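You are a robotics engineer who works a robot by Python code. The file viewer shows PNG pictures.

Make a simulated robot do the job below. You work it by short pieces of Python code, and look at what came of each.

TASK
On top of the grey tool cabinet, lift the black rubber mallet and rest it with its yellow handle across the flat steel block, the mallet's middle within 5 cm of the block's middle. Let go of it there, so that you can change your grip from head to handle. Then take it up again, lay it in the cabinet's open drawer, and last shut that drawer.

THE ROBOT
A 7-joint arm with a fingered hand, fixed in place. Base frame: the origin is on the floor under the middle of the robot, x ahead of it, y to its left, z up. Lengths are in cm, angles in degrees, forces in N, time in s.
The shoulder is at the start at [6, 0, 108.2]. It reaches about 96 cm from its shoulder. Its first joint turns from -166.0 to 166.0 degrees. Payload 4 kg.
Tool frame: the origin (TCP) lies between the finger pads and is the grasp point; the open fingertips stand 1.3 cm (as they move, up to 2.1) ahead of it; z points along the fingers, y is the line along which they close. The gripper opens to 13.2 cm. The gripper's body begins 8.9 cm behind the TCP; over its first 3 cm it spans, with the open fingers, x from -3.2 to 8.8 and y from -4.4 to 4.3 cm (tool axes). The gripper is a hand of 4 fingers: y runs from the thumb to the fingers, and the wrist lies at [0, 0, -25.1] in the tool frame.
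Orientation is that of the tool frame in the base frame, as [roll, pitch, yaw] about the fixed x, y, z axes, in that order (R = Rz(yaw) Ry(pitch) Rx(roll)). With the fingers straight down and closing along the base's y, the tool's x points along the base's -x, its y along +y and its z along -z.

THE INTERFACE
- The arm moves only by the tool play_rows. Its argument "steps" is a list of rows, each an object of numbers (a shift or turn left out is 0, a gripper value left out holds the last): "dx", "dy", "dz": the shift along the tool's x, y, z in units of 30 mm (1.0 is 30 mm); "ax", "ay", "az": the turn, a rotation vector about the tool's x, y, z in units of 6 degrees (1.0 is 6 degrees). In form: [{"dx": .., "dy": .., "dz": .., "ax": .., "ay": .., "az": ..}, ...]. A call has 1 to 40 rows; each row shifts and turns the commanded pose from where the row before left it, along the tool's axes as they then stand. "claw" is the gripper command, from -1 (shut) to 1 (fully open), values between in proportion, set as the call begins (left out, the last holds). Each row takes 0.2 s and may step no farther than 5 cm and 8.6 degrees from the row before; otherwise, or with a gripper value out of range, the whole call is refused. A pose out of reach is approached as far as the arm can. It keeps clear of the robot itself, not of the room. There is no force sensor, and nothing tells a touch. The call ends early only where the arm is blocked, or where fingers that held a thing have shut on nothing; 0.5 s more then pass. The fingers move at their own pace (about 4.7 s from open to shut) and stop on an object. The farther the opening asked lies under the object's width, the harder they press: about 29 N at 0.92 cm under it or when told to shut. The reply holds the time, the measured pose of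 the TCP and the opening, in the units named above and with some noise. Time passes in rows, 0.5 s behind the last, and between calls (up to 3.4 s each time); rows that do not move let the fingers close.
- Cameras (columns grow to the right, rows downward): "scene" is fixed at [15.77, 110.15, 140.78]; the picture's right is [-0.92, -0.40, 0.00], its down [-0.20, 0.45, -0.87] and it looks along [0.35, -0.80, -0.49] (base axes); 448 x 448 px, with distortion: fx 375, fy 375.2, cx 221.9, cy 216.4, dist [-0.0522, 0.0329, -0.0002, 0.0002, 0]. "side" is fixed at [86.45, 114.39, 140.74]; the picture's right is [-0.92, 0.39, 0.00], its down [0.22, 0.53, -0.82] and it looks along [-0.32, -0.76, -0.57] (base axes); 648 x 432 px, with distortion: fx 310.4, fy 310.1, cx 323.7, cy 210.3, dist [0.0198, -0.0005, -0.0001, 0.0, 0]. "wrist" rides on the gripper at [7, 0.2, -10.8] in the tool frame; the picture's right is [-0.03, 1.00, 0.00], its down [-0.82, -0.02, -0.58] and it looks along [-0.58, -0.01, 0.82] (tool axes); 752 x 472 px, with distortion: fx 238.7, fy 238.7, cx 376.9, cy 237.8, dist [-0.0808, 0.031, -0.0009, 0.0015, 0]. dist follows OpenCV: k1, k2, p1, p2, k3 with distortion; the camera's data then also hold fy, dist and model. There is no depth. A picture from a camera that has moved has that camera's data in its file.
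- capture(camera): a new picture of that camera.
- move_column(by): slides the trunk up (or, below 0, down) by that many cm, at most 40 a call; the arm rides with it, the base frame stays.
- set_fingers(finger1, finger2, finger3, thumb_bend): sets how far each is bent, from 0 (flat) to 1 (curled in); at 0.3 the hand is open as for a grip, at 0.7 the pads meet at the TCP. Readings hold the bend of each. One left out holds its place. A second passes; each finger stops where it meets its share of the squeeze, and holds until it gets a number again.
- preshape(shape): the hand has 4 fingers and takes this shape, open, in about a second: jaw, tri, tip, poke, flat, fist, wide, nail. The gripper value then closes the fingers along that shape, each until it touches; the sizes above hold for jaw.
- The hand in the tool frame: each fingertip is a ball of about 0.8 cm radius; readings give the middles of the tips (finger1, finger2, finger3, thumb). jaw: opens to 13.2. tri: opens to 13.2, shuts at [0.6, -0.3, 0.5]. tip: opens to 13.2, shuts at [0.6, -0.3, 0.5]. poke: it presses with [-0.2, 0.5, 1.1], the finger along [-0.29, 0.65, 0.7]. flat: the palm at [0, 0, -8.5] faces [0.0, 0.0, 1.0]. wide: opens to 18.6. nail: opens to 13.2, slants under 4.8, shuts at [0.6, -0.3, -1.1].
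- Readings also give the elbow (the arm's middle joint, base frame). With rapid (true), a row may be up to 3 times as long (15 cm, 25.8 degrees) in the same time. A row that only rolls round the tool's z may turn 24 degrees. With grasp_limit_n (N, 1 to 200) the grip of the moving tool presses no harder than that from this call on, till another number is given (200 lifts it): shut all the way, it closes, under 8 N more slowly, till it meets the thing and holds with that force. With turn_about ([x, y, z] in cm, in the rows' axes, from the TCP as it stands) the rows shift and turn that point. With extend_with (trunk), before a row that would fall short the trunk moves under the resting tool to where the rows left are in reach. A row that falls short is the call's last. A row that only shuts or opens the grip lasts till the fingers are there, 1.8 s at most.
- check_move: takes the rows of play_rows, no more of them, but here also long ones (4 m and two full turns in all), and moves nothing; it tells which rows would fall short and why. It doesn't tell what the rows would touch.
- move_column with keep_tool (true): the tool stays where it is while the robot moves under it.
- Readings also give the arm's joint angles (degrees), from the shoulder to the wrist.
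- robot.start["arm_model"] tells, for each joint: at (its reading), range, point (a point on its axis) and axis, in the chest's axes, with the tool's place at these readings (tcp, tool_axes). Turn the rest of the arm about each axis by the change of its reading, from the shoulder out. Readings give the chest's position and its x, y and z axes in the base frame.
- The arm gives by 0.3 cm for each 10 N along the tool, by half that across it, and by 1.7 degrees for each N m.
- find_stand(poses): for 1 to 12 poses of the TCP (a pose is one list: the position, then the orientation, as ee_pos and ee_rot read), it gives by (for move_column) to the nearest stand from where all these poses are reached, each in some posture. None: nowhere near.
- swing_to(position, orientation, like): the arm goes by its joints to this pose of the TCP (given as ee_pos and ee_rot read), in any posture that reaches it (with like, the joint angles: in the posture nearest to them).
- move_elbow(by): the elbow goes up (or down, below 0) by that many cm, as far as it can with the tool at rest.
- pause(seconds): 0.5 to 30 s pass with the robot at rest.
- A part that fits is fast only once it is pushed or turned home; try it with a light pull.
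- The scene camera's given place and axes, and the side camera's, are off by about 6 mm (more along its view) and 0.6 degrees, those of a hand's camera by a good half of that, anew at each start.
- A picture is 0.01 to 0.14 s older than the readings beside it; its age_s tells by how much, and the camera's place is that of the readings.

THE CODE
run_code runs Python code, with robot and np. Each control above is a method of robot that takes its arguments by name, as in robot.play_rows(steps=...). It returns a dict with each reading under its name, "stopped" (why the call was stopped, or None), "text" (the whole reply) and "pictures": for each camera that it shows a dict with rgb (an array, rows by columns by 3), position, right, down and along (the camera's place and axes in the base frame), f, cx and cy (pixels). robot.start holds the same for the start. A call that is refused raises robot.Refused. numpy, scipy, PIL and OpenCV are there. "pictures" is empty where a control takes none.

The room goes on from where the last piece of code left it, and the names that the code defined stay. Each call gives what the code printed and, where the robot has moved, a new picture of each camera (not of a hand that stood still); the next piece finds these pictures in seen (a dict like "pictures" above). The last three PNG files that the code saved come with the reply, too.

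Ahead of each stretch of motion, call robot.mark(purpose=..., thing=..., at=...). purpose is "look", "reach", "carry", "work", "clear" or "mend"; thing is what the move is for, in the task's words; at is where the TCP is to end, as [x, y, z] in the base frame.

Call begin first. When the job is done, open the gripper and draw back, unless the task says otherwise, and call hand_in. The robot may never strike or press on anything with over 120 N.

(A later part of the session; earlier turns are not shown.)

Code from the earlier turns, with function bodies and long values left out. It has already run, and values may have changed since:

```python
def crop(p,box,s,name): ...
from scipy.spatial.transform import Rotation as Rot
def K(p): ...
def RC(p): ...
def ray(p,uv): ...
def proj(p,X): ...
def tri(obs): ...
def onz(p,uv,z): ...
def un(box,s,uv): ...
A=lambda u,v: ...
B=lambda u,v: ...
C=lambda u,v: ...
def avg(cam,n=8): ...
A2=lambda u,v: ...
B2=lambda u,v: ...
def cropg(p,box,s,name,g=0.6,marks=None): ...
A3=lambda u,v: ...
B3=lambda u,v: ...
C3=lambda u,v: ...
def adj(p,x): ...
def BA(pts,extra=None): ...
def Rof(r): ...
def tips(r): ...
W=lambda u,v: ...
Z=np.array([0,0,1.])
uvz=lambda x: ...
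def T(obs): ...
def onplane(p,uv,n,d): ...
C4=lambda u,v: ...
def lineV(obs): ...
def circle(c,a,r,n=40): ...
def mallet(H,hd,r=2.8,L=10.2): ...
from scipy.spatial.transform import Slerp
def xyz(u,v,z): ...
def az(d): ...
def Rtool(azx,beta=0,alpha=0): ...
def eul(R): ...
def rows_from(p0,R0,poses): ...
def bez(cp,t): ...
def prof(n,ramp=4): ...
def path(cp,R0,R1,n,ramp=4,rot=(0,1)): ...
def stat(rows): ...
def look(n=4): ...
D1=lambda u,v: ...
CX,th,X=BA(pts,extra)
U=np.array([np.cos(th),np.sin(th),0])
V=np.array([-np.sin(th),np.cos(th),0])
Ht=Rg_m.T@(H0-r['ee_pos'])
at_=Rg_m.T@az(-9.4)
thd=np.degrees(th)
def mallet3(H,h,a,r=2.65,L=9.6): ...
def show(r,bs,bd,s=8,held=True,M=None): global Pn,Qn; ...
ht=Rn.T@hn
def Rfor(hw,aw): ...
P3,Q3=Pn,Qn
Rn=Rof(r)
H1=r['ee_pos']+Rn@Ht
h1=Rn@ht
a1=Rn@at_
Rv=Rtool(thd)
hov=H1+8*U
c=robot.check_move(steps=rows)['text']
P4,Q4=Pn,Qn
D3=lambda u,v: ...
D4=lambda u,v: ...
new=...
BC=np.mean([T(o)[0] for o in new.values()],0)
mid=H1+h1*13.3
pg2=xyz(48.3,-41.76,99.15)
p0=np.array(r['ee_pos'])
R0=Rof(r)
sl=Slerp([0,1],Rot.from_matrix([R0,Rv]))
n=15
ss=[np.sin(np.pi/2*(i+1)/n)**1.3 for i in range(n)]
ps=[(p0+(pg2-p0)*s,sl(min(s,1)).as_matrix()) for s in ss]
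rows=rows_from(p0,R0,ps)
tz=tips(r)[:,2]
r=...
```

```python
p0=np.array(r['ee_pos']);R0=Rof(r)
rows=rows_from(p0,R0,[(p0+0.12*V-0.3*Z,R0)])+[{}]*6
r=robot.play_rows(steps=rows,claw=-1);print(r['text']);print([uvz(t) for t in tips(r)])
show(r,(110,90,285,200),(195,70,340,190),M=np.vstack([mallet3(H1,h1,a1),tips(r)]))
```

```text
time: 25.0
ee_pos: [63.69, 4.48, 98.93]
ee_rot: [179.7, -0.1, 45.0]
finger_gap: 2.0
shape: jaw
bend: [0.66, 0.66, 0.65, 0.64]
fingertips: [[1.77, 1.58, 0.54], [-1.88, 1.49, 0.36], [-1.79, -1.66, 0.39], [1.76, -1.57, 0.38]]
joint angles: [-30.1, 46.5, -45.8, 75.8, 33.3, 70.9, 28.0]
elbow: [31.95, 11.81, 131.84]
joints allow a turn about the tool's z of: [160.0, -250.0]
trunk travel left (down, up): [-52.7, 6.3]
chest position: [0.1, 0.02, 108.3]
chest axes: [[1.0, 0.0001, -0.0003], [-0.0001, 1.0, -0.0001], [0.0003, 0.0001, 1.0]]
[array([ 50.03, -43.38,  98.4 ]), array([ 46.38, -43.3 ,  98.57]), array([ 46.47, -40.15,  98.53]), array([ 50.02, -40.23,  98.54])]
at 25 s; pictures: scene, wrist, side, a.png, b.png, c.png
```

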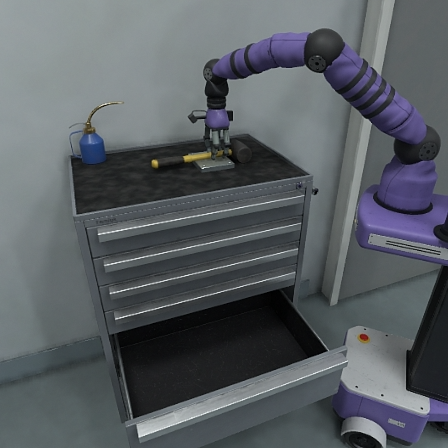

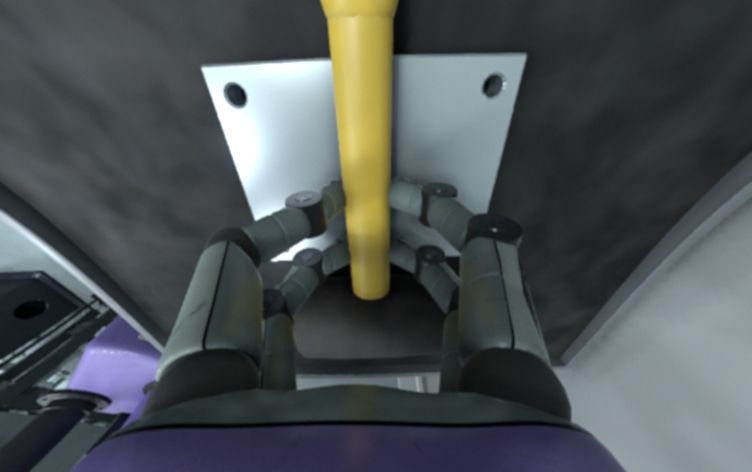

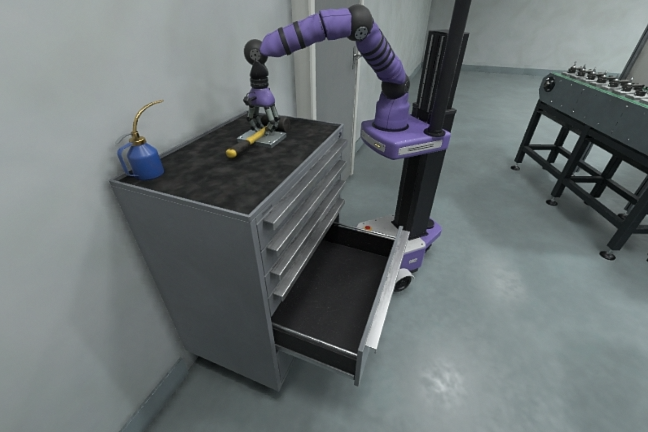

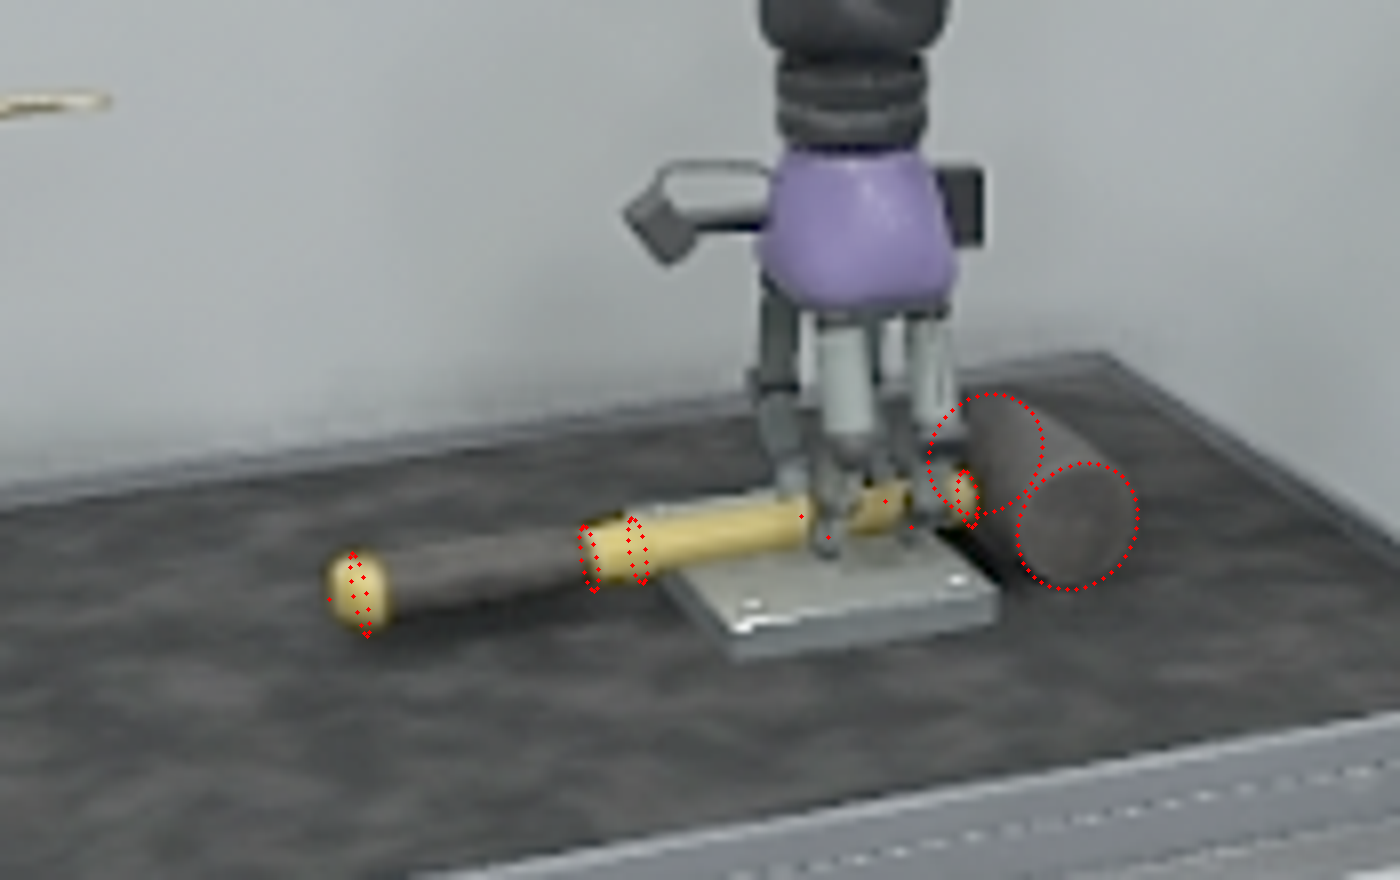

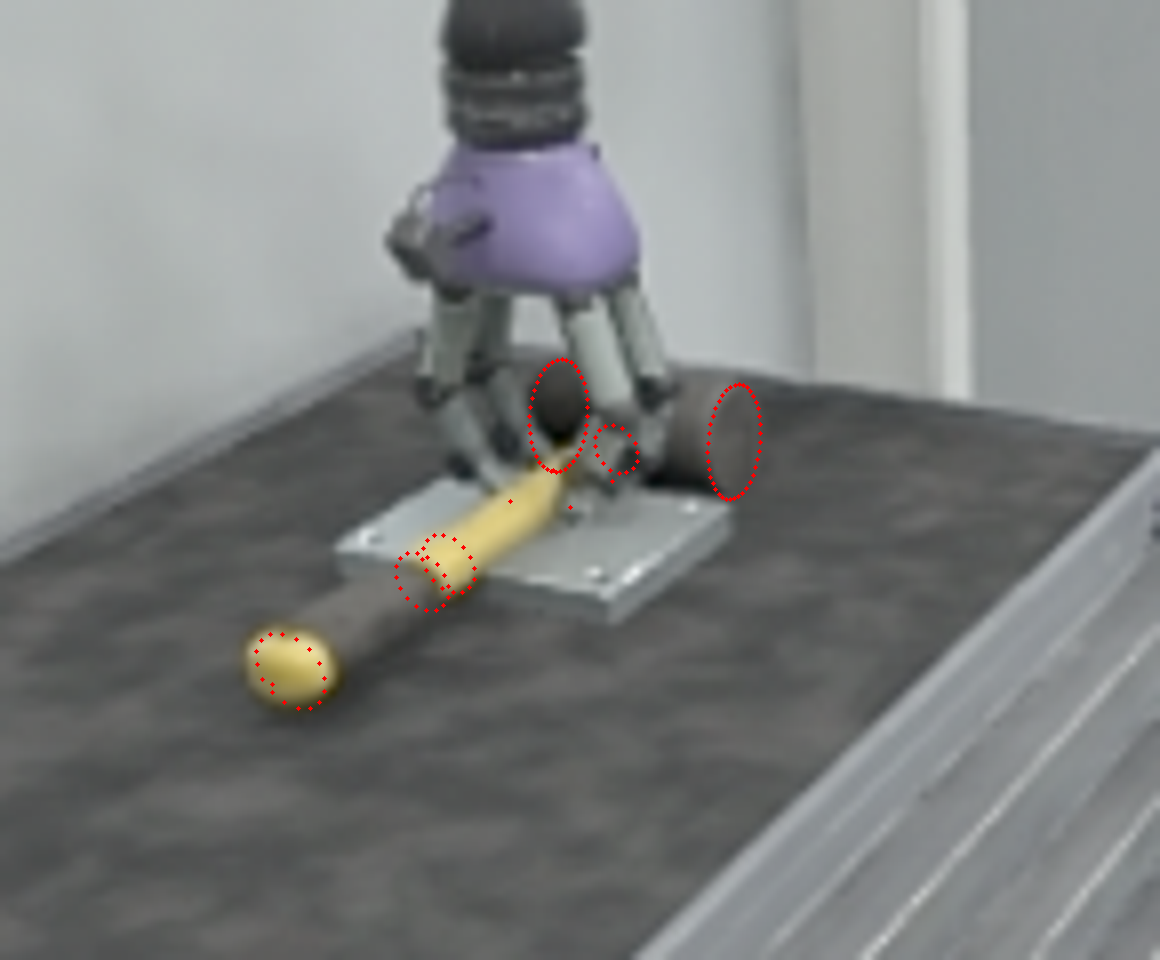

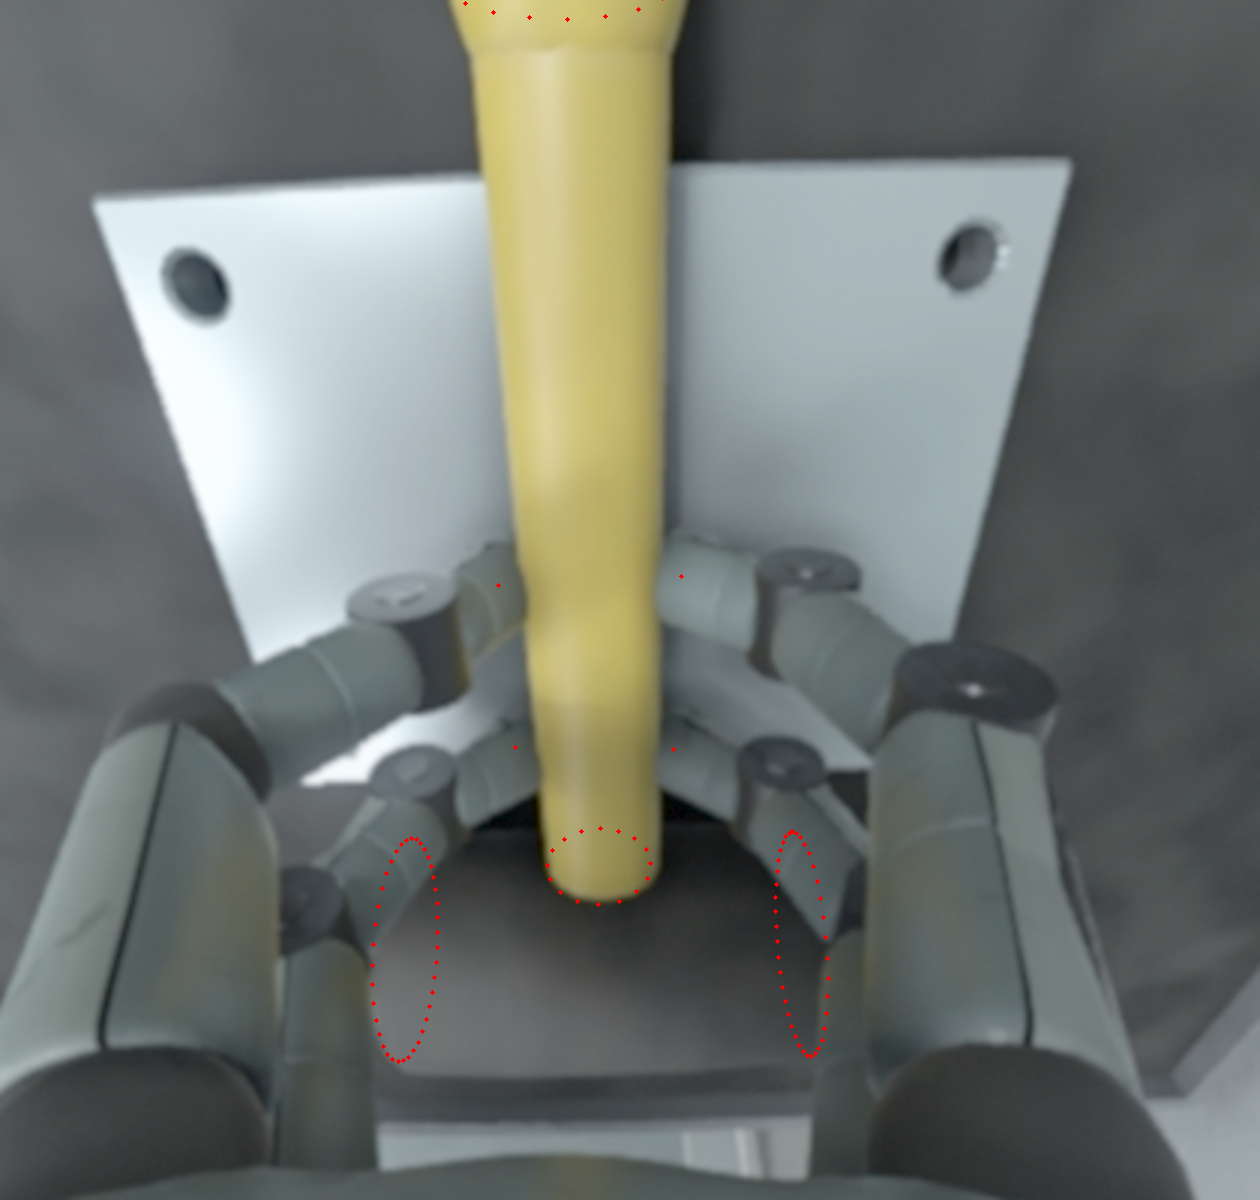

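```python
Rn=Rof(r);p0=np.array(r['ee_pos']);r_grip2=r
for nm,q in {'f1 distal':(808,570),'f1 middle':(974,688),'th distal':(402,597),'th middle':(170,715)}.items():
    x=onplane(Qn['wrist'],un((170,0),3,q),Rn[:,0],Rn[:,0]@p0+2.75);print(nm,Rn.T@(x-p0))
Ht=Rn.T@(H1-0.06*V-p0);ht=Rn.T@h1;at_=Rn.T@a1
pd=xyz(54,-2.8,39.7)
robot.mark(purpose='carry',thing='black rubber mallet, into the open drawer',at=[float(v) for v in pd.round(1)])
p1=p0+5*Z+2*V+0.3*U
ps=path([p0,p0+3*Z,p1],Rn,Rv,7,2)
rows=rows_from(p0,Rn,ps)
r=robot.play_rows(steps=rows);print(r['text'])
show(r,(110,90,285,200),(195,70,340,190))
```

```text
f1 distal [ 2.75  3.21 -1.48]
f1 middle [ 2.75  4.35 -4.55]
th distal [ 2.75 -2.42 -2.05]
th middle [ 2.75 -4.3  -4.75]
time: 26.8
ee_pos: [62.5, 6.07, 104.07]
ee_rot: [-180.0, 0.2, 44.9]
finger_gap: 2.02
shape: jaw
bend: [0.66, 0.66, 0.65, 0.64]
fingertips: [[1.77, 1.58, 0.54], [-1.82, 1.66, 0.53], [-1.79, -1.66, 0.39], [1.76, -1.57, 0.38]]
joint angles: [-33.2, 43.1, -48.6, 73.6, 31.7, 77.0, 30.7]
elbow: [30.01, 12.32, 133.91]
joints allow a turn about the tool's z of: [160.0, -230.0]
trunk travel left (down, up): [-52.7, 6.3]
chest position: [0.12, 0.02, 108.34]
chest axes: [[1.0, 0.0001, -0.0005], [-0.0001, 1.0, -0.0001], [0.0005, 0.0001, 1.0]]
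at 27 s; pictures: scene, wrist, side, a.png, b.png, c.png
```

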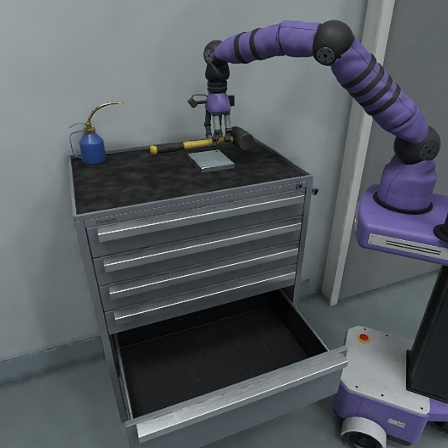

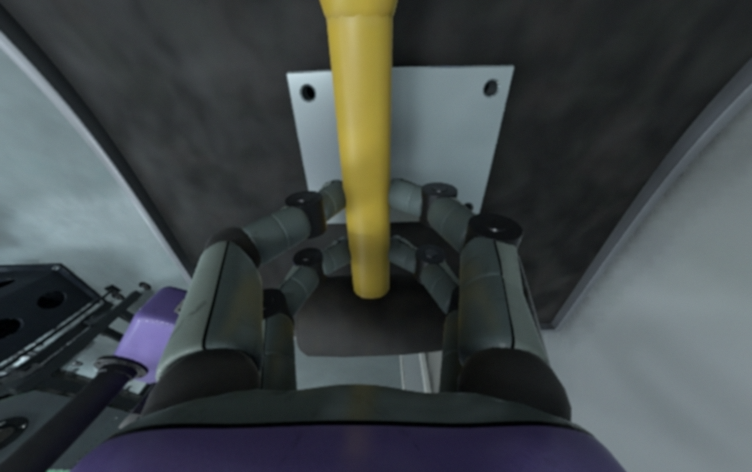

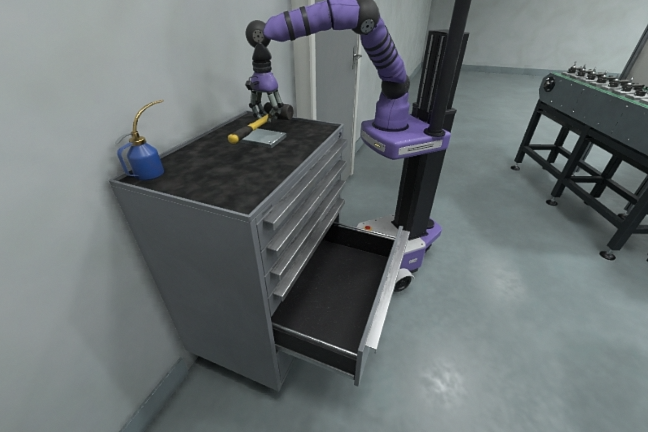

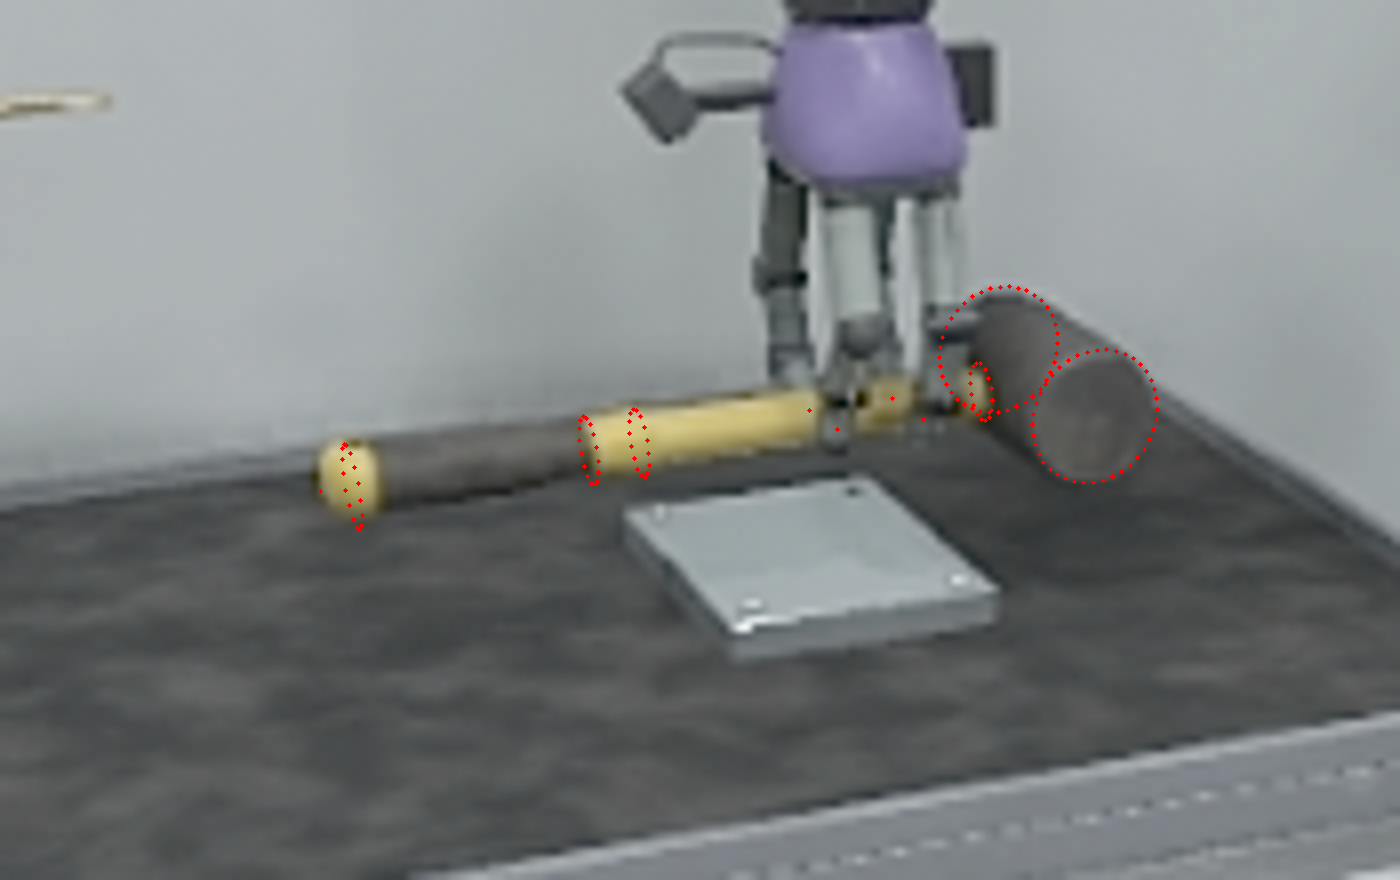

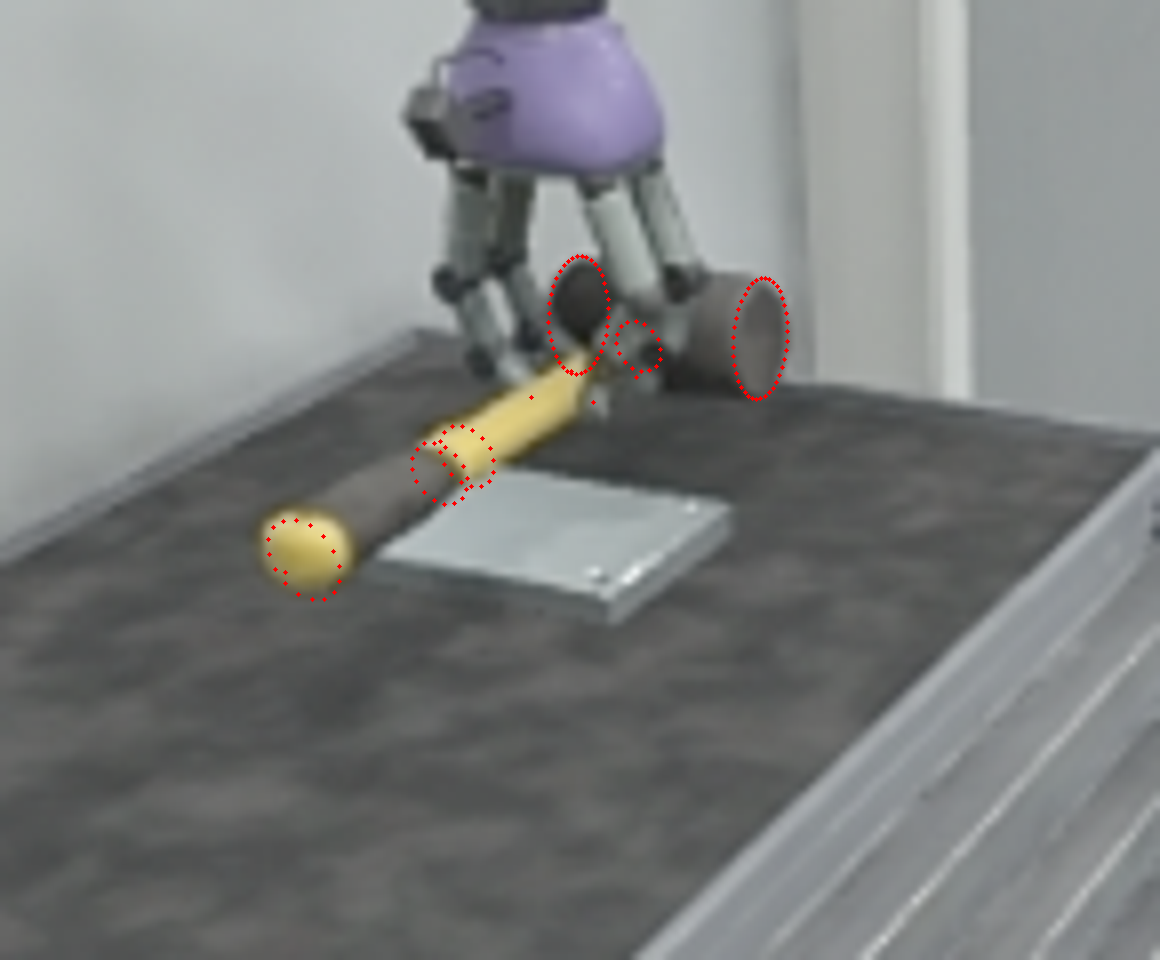

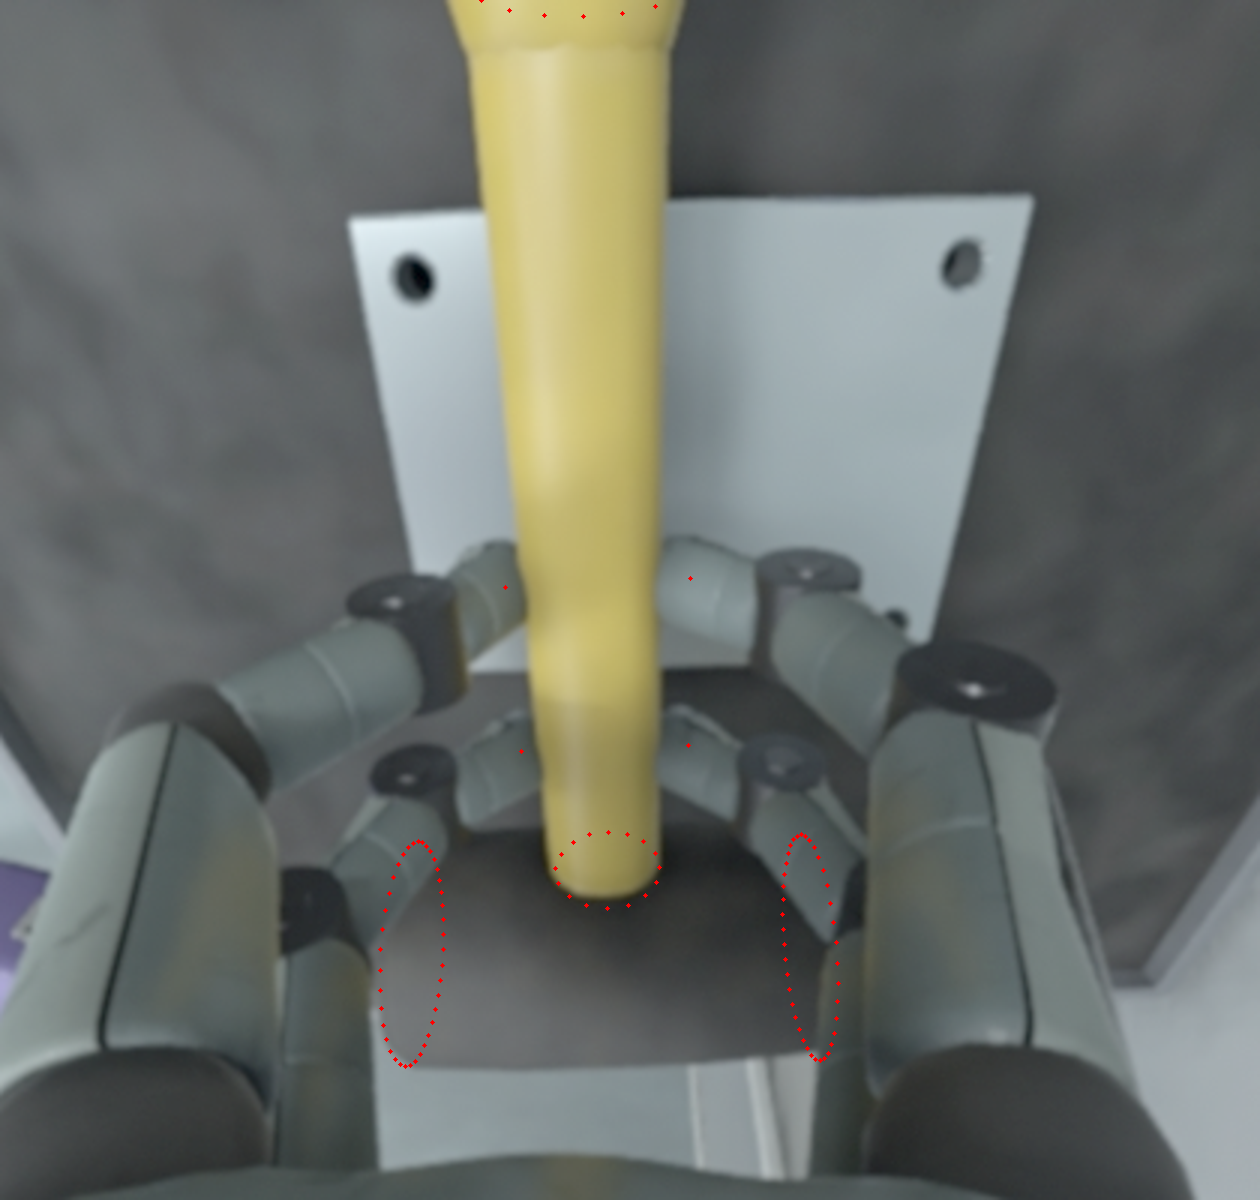

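```python
Rn=Rof(r);p0=np.array(r['ee_pos'])
Rd=Rtool(thd,-1.8,0)
p1=xyz(54,-2.3,78)
ps=path([p0,xyz(52,-12,111),xyz(54,-1,110),p1],Rn,Rd,23,4)
for p,R in ps[::2]: print(uvz(p))
rows=rows_from(p0,Rn,ps);c=robot.check_move(steps=rows)['text'];print(stat(rows),c)
if c.startswith('every'):
    r=robot.play_rows(steps=rows);print(r['text'],uvz(np.array(r['ee_pos'])),uvz(np.array(r['elbow'])))
    Pn,Qn=look()
    cropg(Pn['side'],(240,60,470,260),5,'a.png')
    cropg(Pn['wrist'],(0,0,752,472),2,'b.png')
```

```text
[ 48.62 -39.17 104.24]
[ 49.05 -35.81 105.04]
[ 49.78 -30.09 106.27]
[ 50.59 -23.97 107.23]
[ 51.45 -17.79 107.52]
[ 52.33 -11.73 106.38]
[ 53.1   -6.76 102.79]
[53.59 -3.92 97.28]
[53.85 -2.65 91.18]
[53.96 -2.22 84.94]
[54.   -2.23 80.08]
[54.  -2.3 78. ]
(23, np.float64(3.1255054791185377), np.float64(0.08220875865745694)) every row is in reach
fingertips at the last pose, as now bent (base frame): [[42.4, 36.8, 77.5], [39.8, 34.3, 77.6], [37.5, 36.6, 77.7], [40.1, 39.1, 77.6]]
time: 32.0
ee_pos: [40.03, 36.63, 78.09]
ee_rot: [-180.0, 1.8, 44.8]
finger_gap: 2.02
shape: jaw
bend: [0.66, 0.66, 0.65, 0.64]
fingertips: [[1.77, 1.58, 0.54], [-1.82, 1.66, 0.53], [-1.79, -1.66, 0.39], [1.76, -1.57, 0.38]]
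joint angles: [-72.0, 55.7, -35.3, 99.5, 45.6, 42.2, 57.4]
elbow: [18.17, 30.01, 126.41]
joints allow a turn about the tool's z of: [130.0, -310.0]
trunk travel left (down, up): [-52.7, 6.3]
chest position: [0.1, 0.04, 108.3]
chest axes: [[1.0, 0.0001, -0.0003], [-0.0001, 1.0, -0.0003], [0.0003, 0.0003, 1.0]] [54.21 -2.33 78.09] [ 34.06   8.42 126.41]
at 32 s; pictures: scene, wrist, side, a.png, b.png
```

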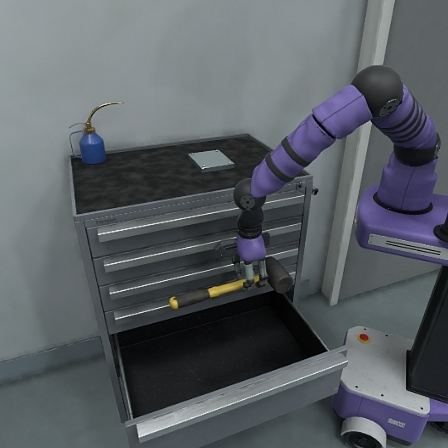

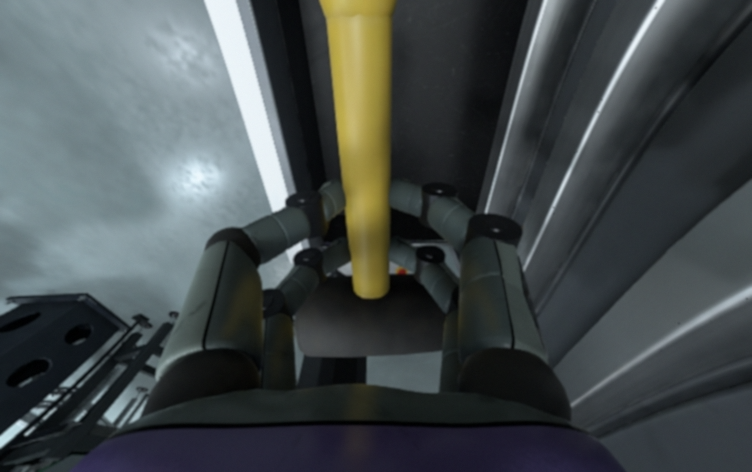

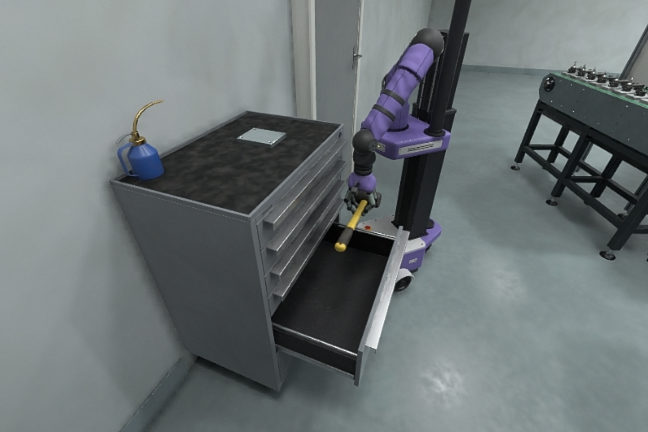

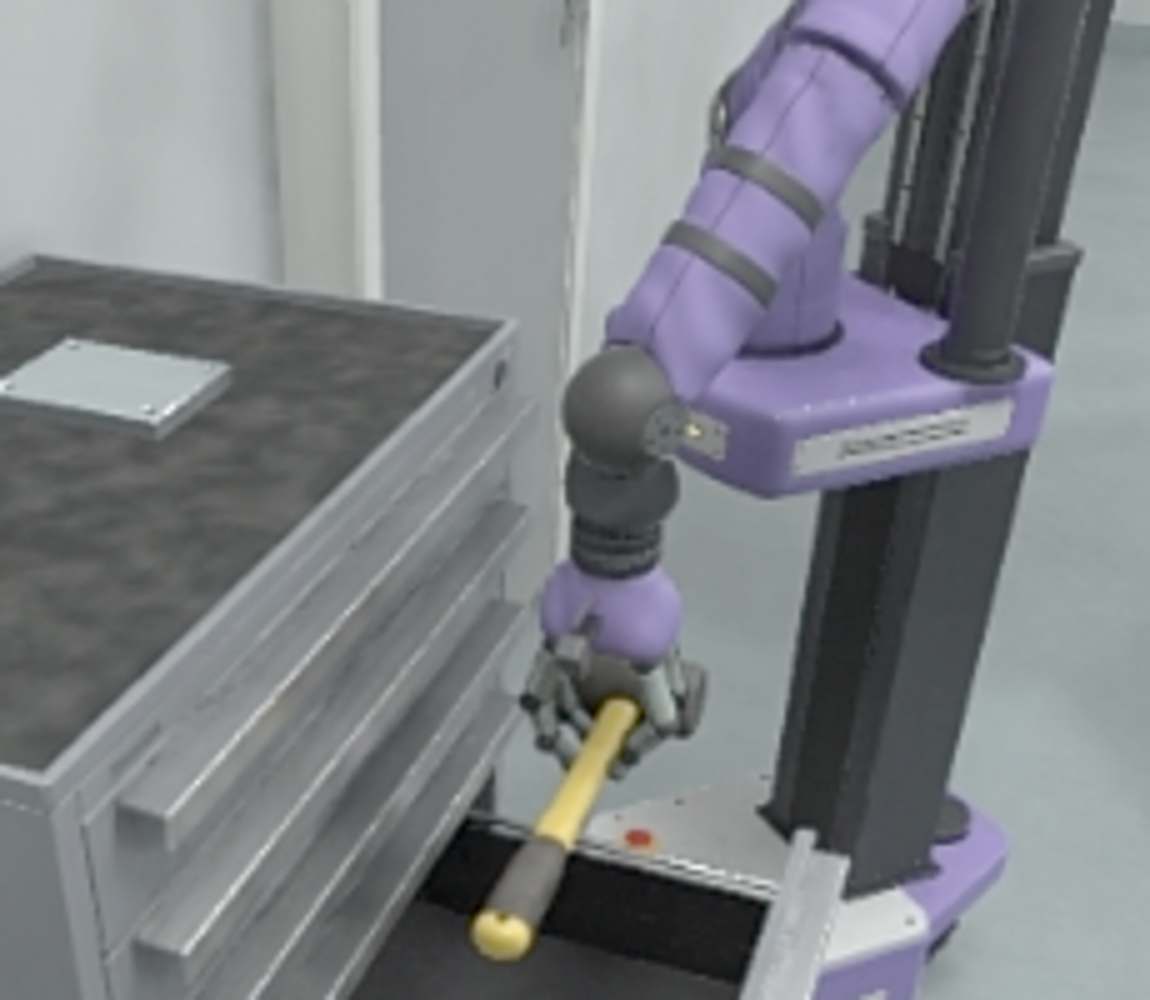

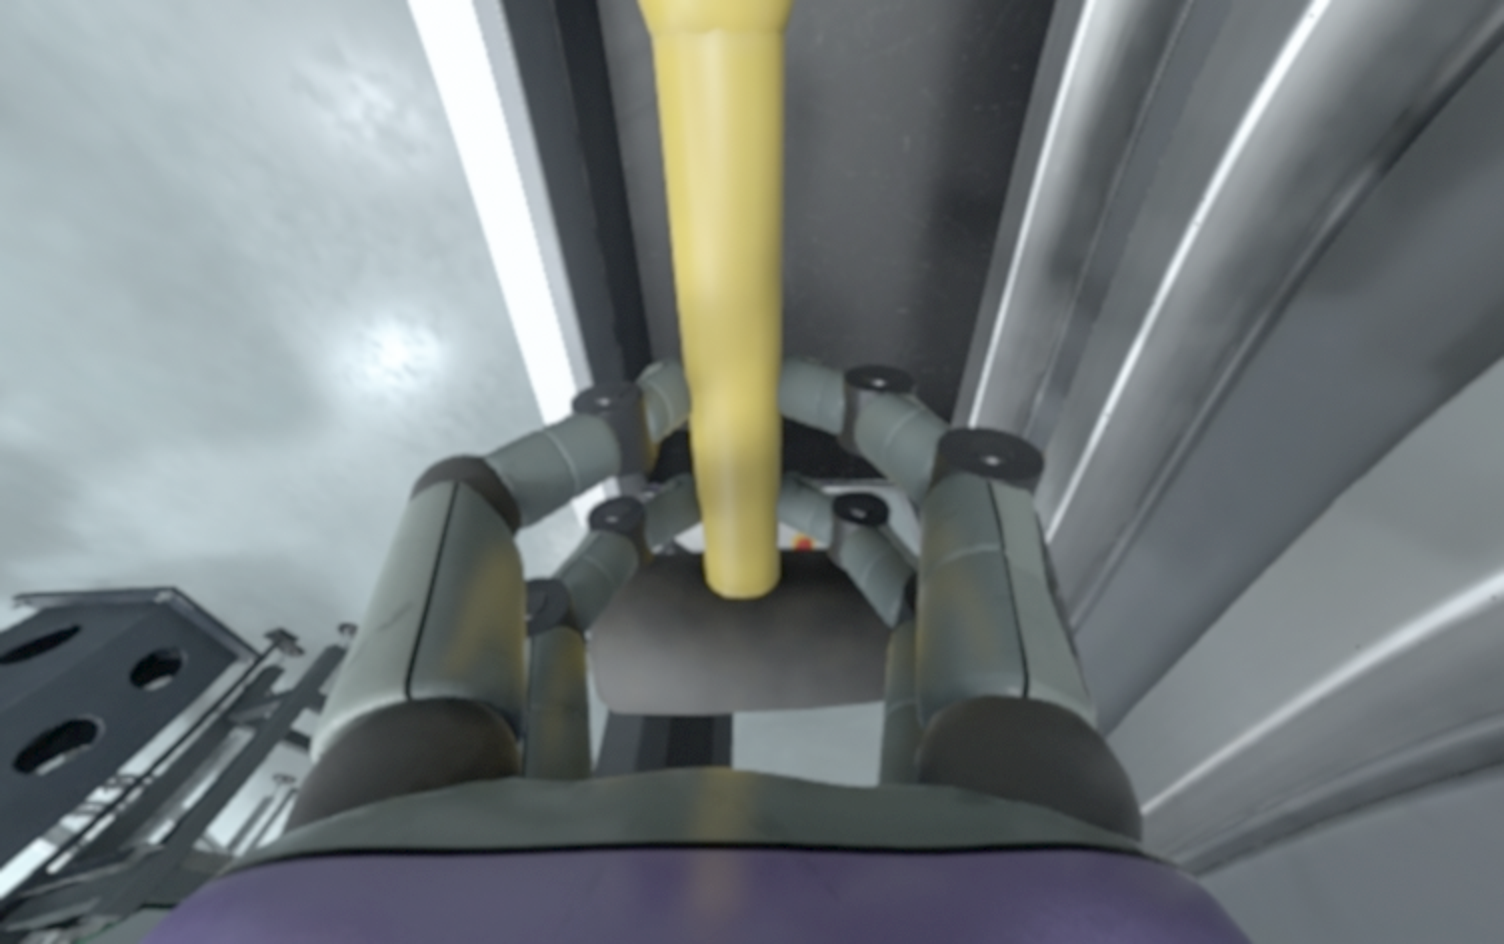

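```python
P5,Q5=Pn,Qn
pb=onplane(Qn['side'],un((240,60),5,(770,497)),np.array([0,1.,0]),18);print('platform low corner',pb,uvz(pb))
pf=onz(Qn['side'],un((330,60),5,(157,345)),88);print('platform far corner',pf,uvz(pf))
if pb[2]-23>57 or uvz(pb)[0]<26:
    r=robot.move_column(by=-23);print(r['text'],uvz(np.array(r['ee_pos'])))
    Pn,Qn=look(8);R=Rof(r)
    M=np.vstack([mallet3(r['ee_pos']+R@Ht,R@ht,R@at_),tips(r)])
    cropg(Pn['scene'],(140,270,330,420),7,'a.png',g=.45,marks=proj(Qn['scene'],M))
    cropg(Pn['side'],(280,200,420,340),8,'b.png',g=.45,marks=proj(Qn['side'],M))
    cropg(Pn['wrist'],(0,0,752,472),2,'c.png',g=.45)
```

```text
platform low corner [14.76 18.   83.98] [23.16  2.32 83.98]
platform far corner [15.85 -8.42 88.  ] [  5.28 -17.15  88.  ]
time: 35.4
ee_pos: [40.01, 36.79, 55.06]
ee_rot: [180.0, 1.9, 44.9]
finger_gap: 2.04
shape: jaw
bend: [0.66, 0.66, 0.65, 0.64]
fingertips: [[1.77, 1.58, 0.54], [-1.82, 1.66, 0.53], [-1.85, -1.59, 0.4], [1.76, -1.57, 0.38]]
joint angles: [-71.9, 55.6, -35.1, 99.5, 45.4, 42.1, 57.6]
elbow: [17.8, 29.96, 103.46]
trunk travel left (down, up): [-29.7, 29.3]
chest position: [-0.02, 0.09, 85.24]
chest axes: [[1.0, 0.0001, -0.0004], [-0.0001, 1.0, -0.0003], [0.0004, 0.0003, 1.0]] [54.31 -2.2  55.06]
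at 35 s; pictures: scene, wrist, side, a.png, b.png, c.png
```

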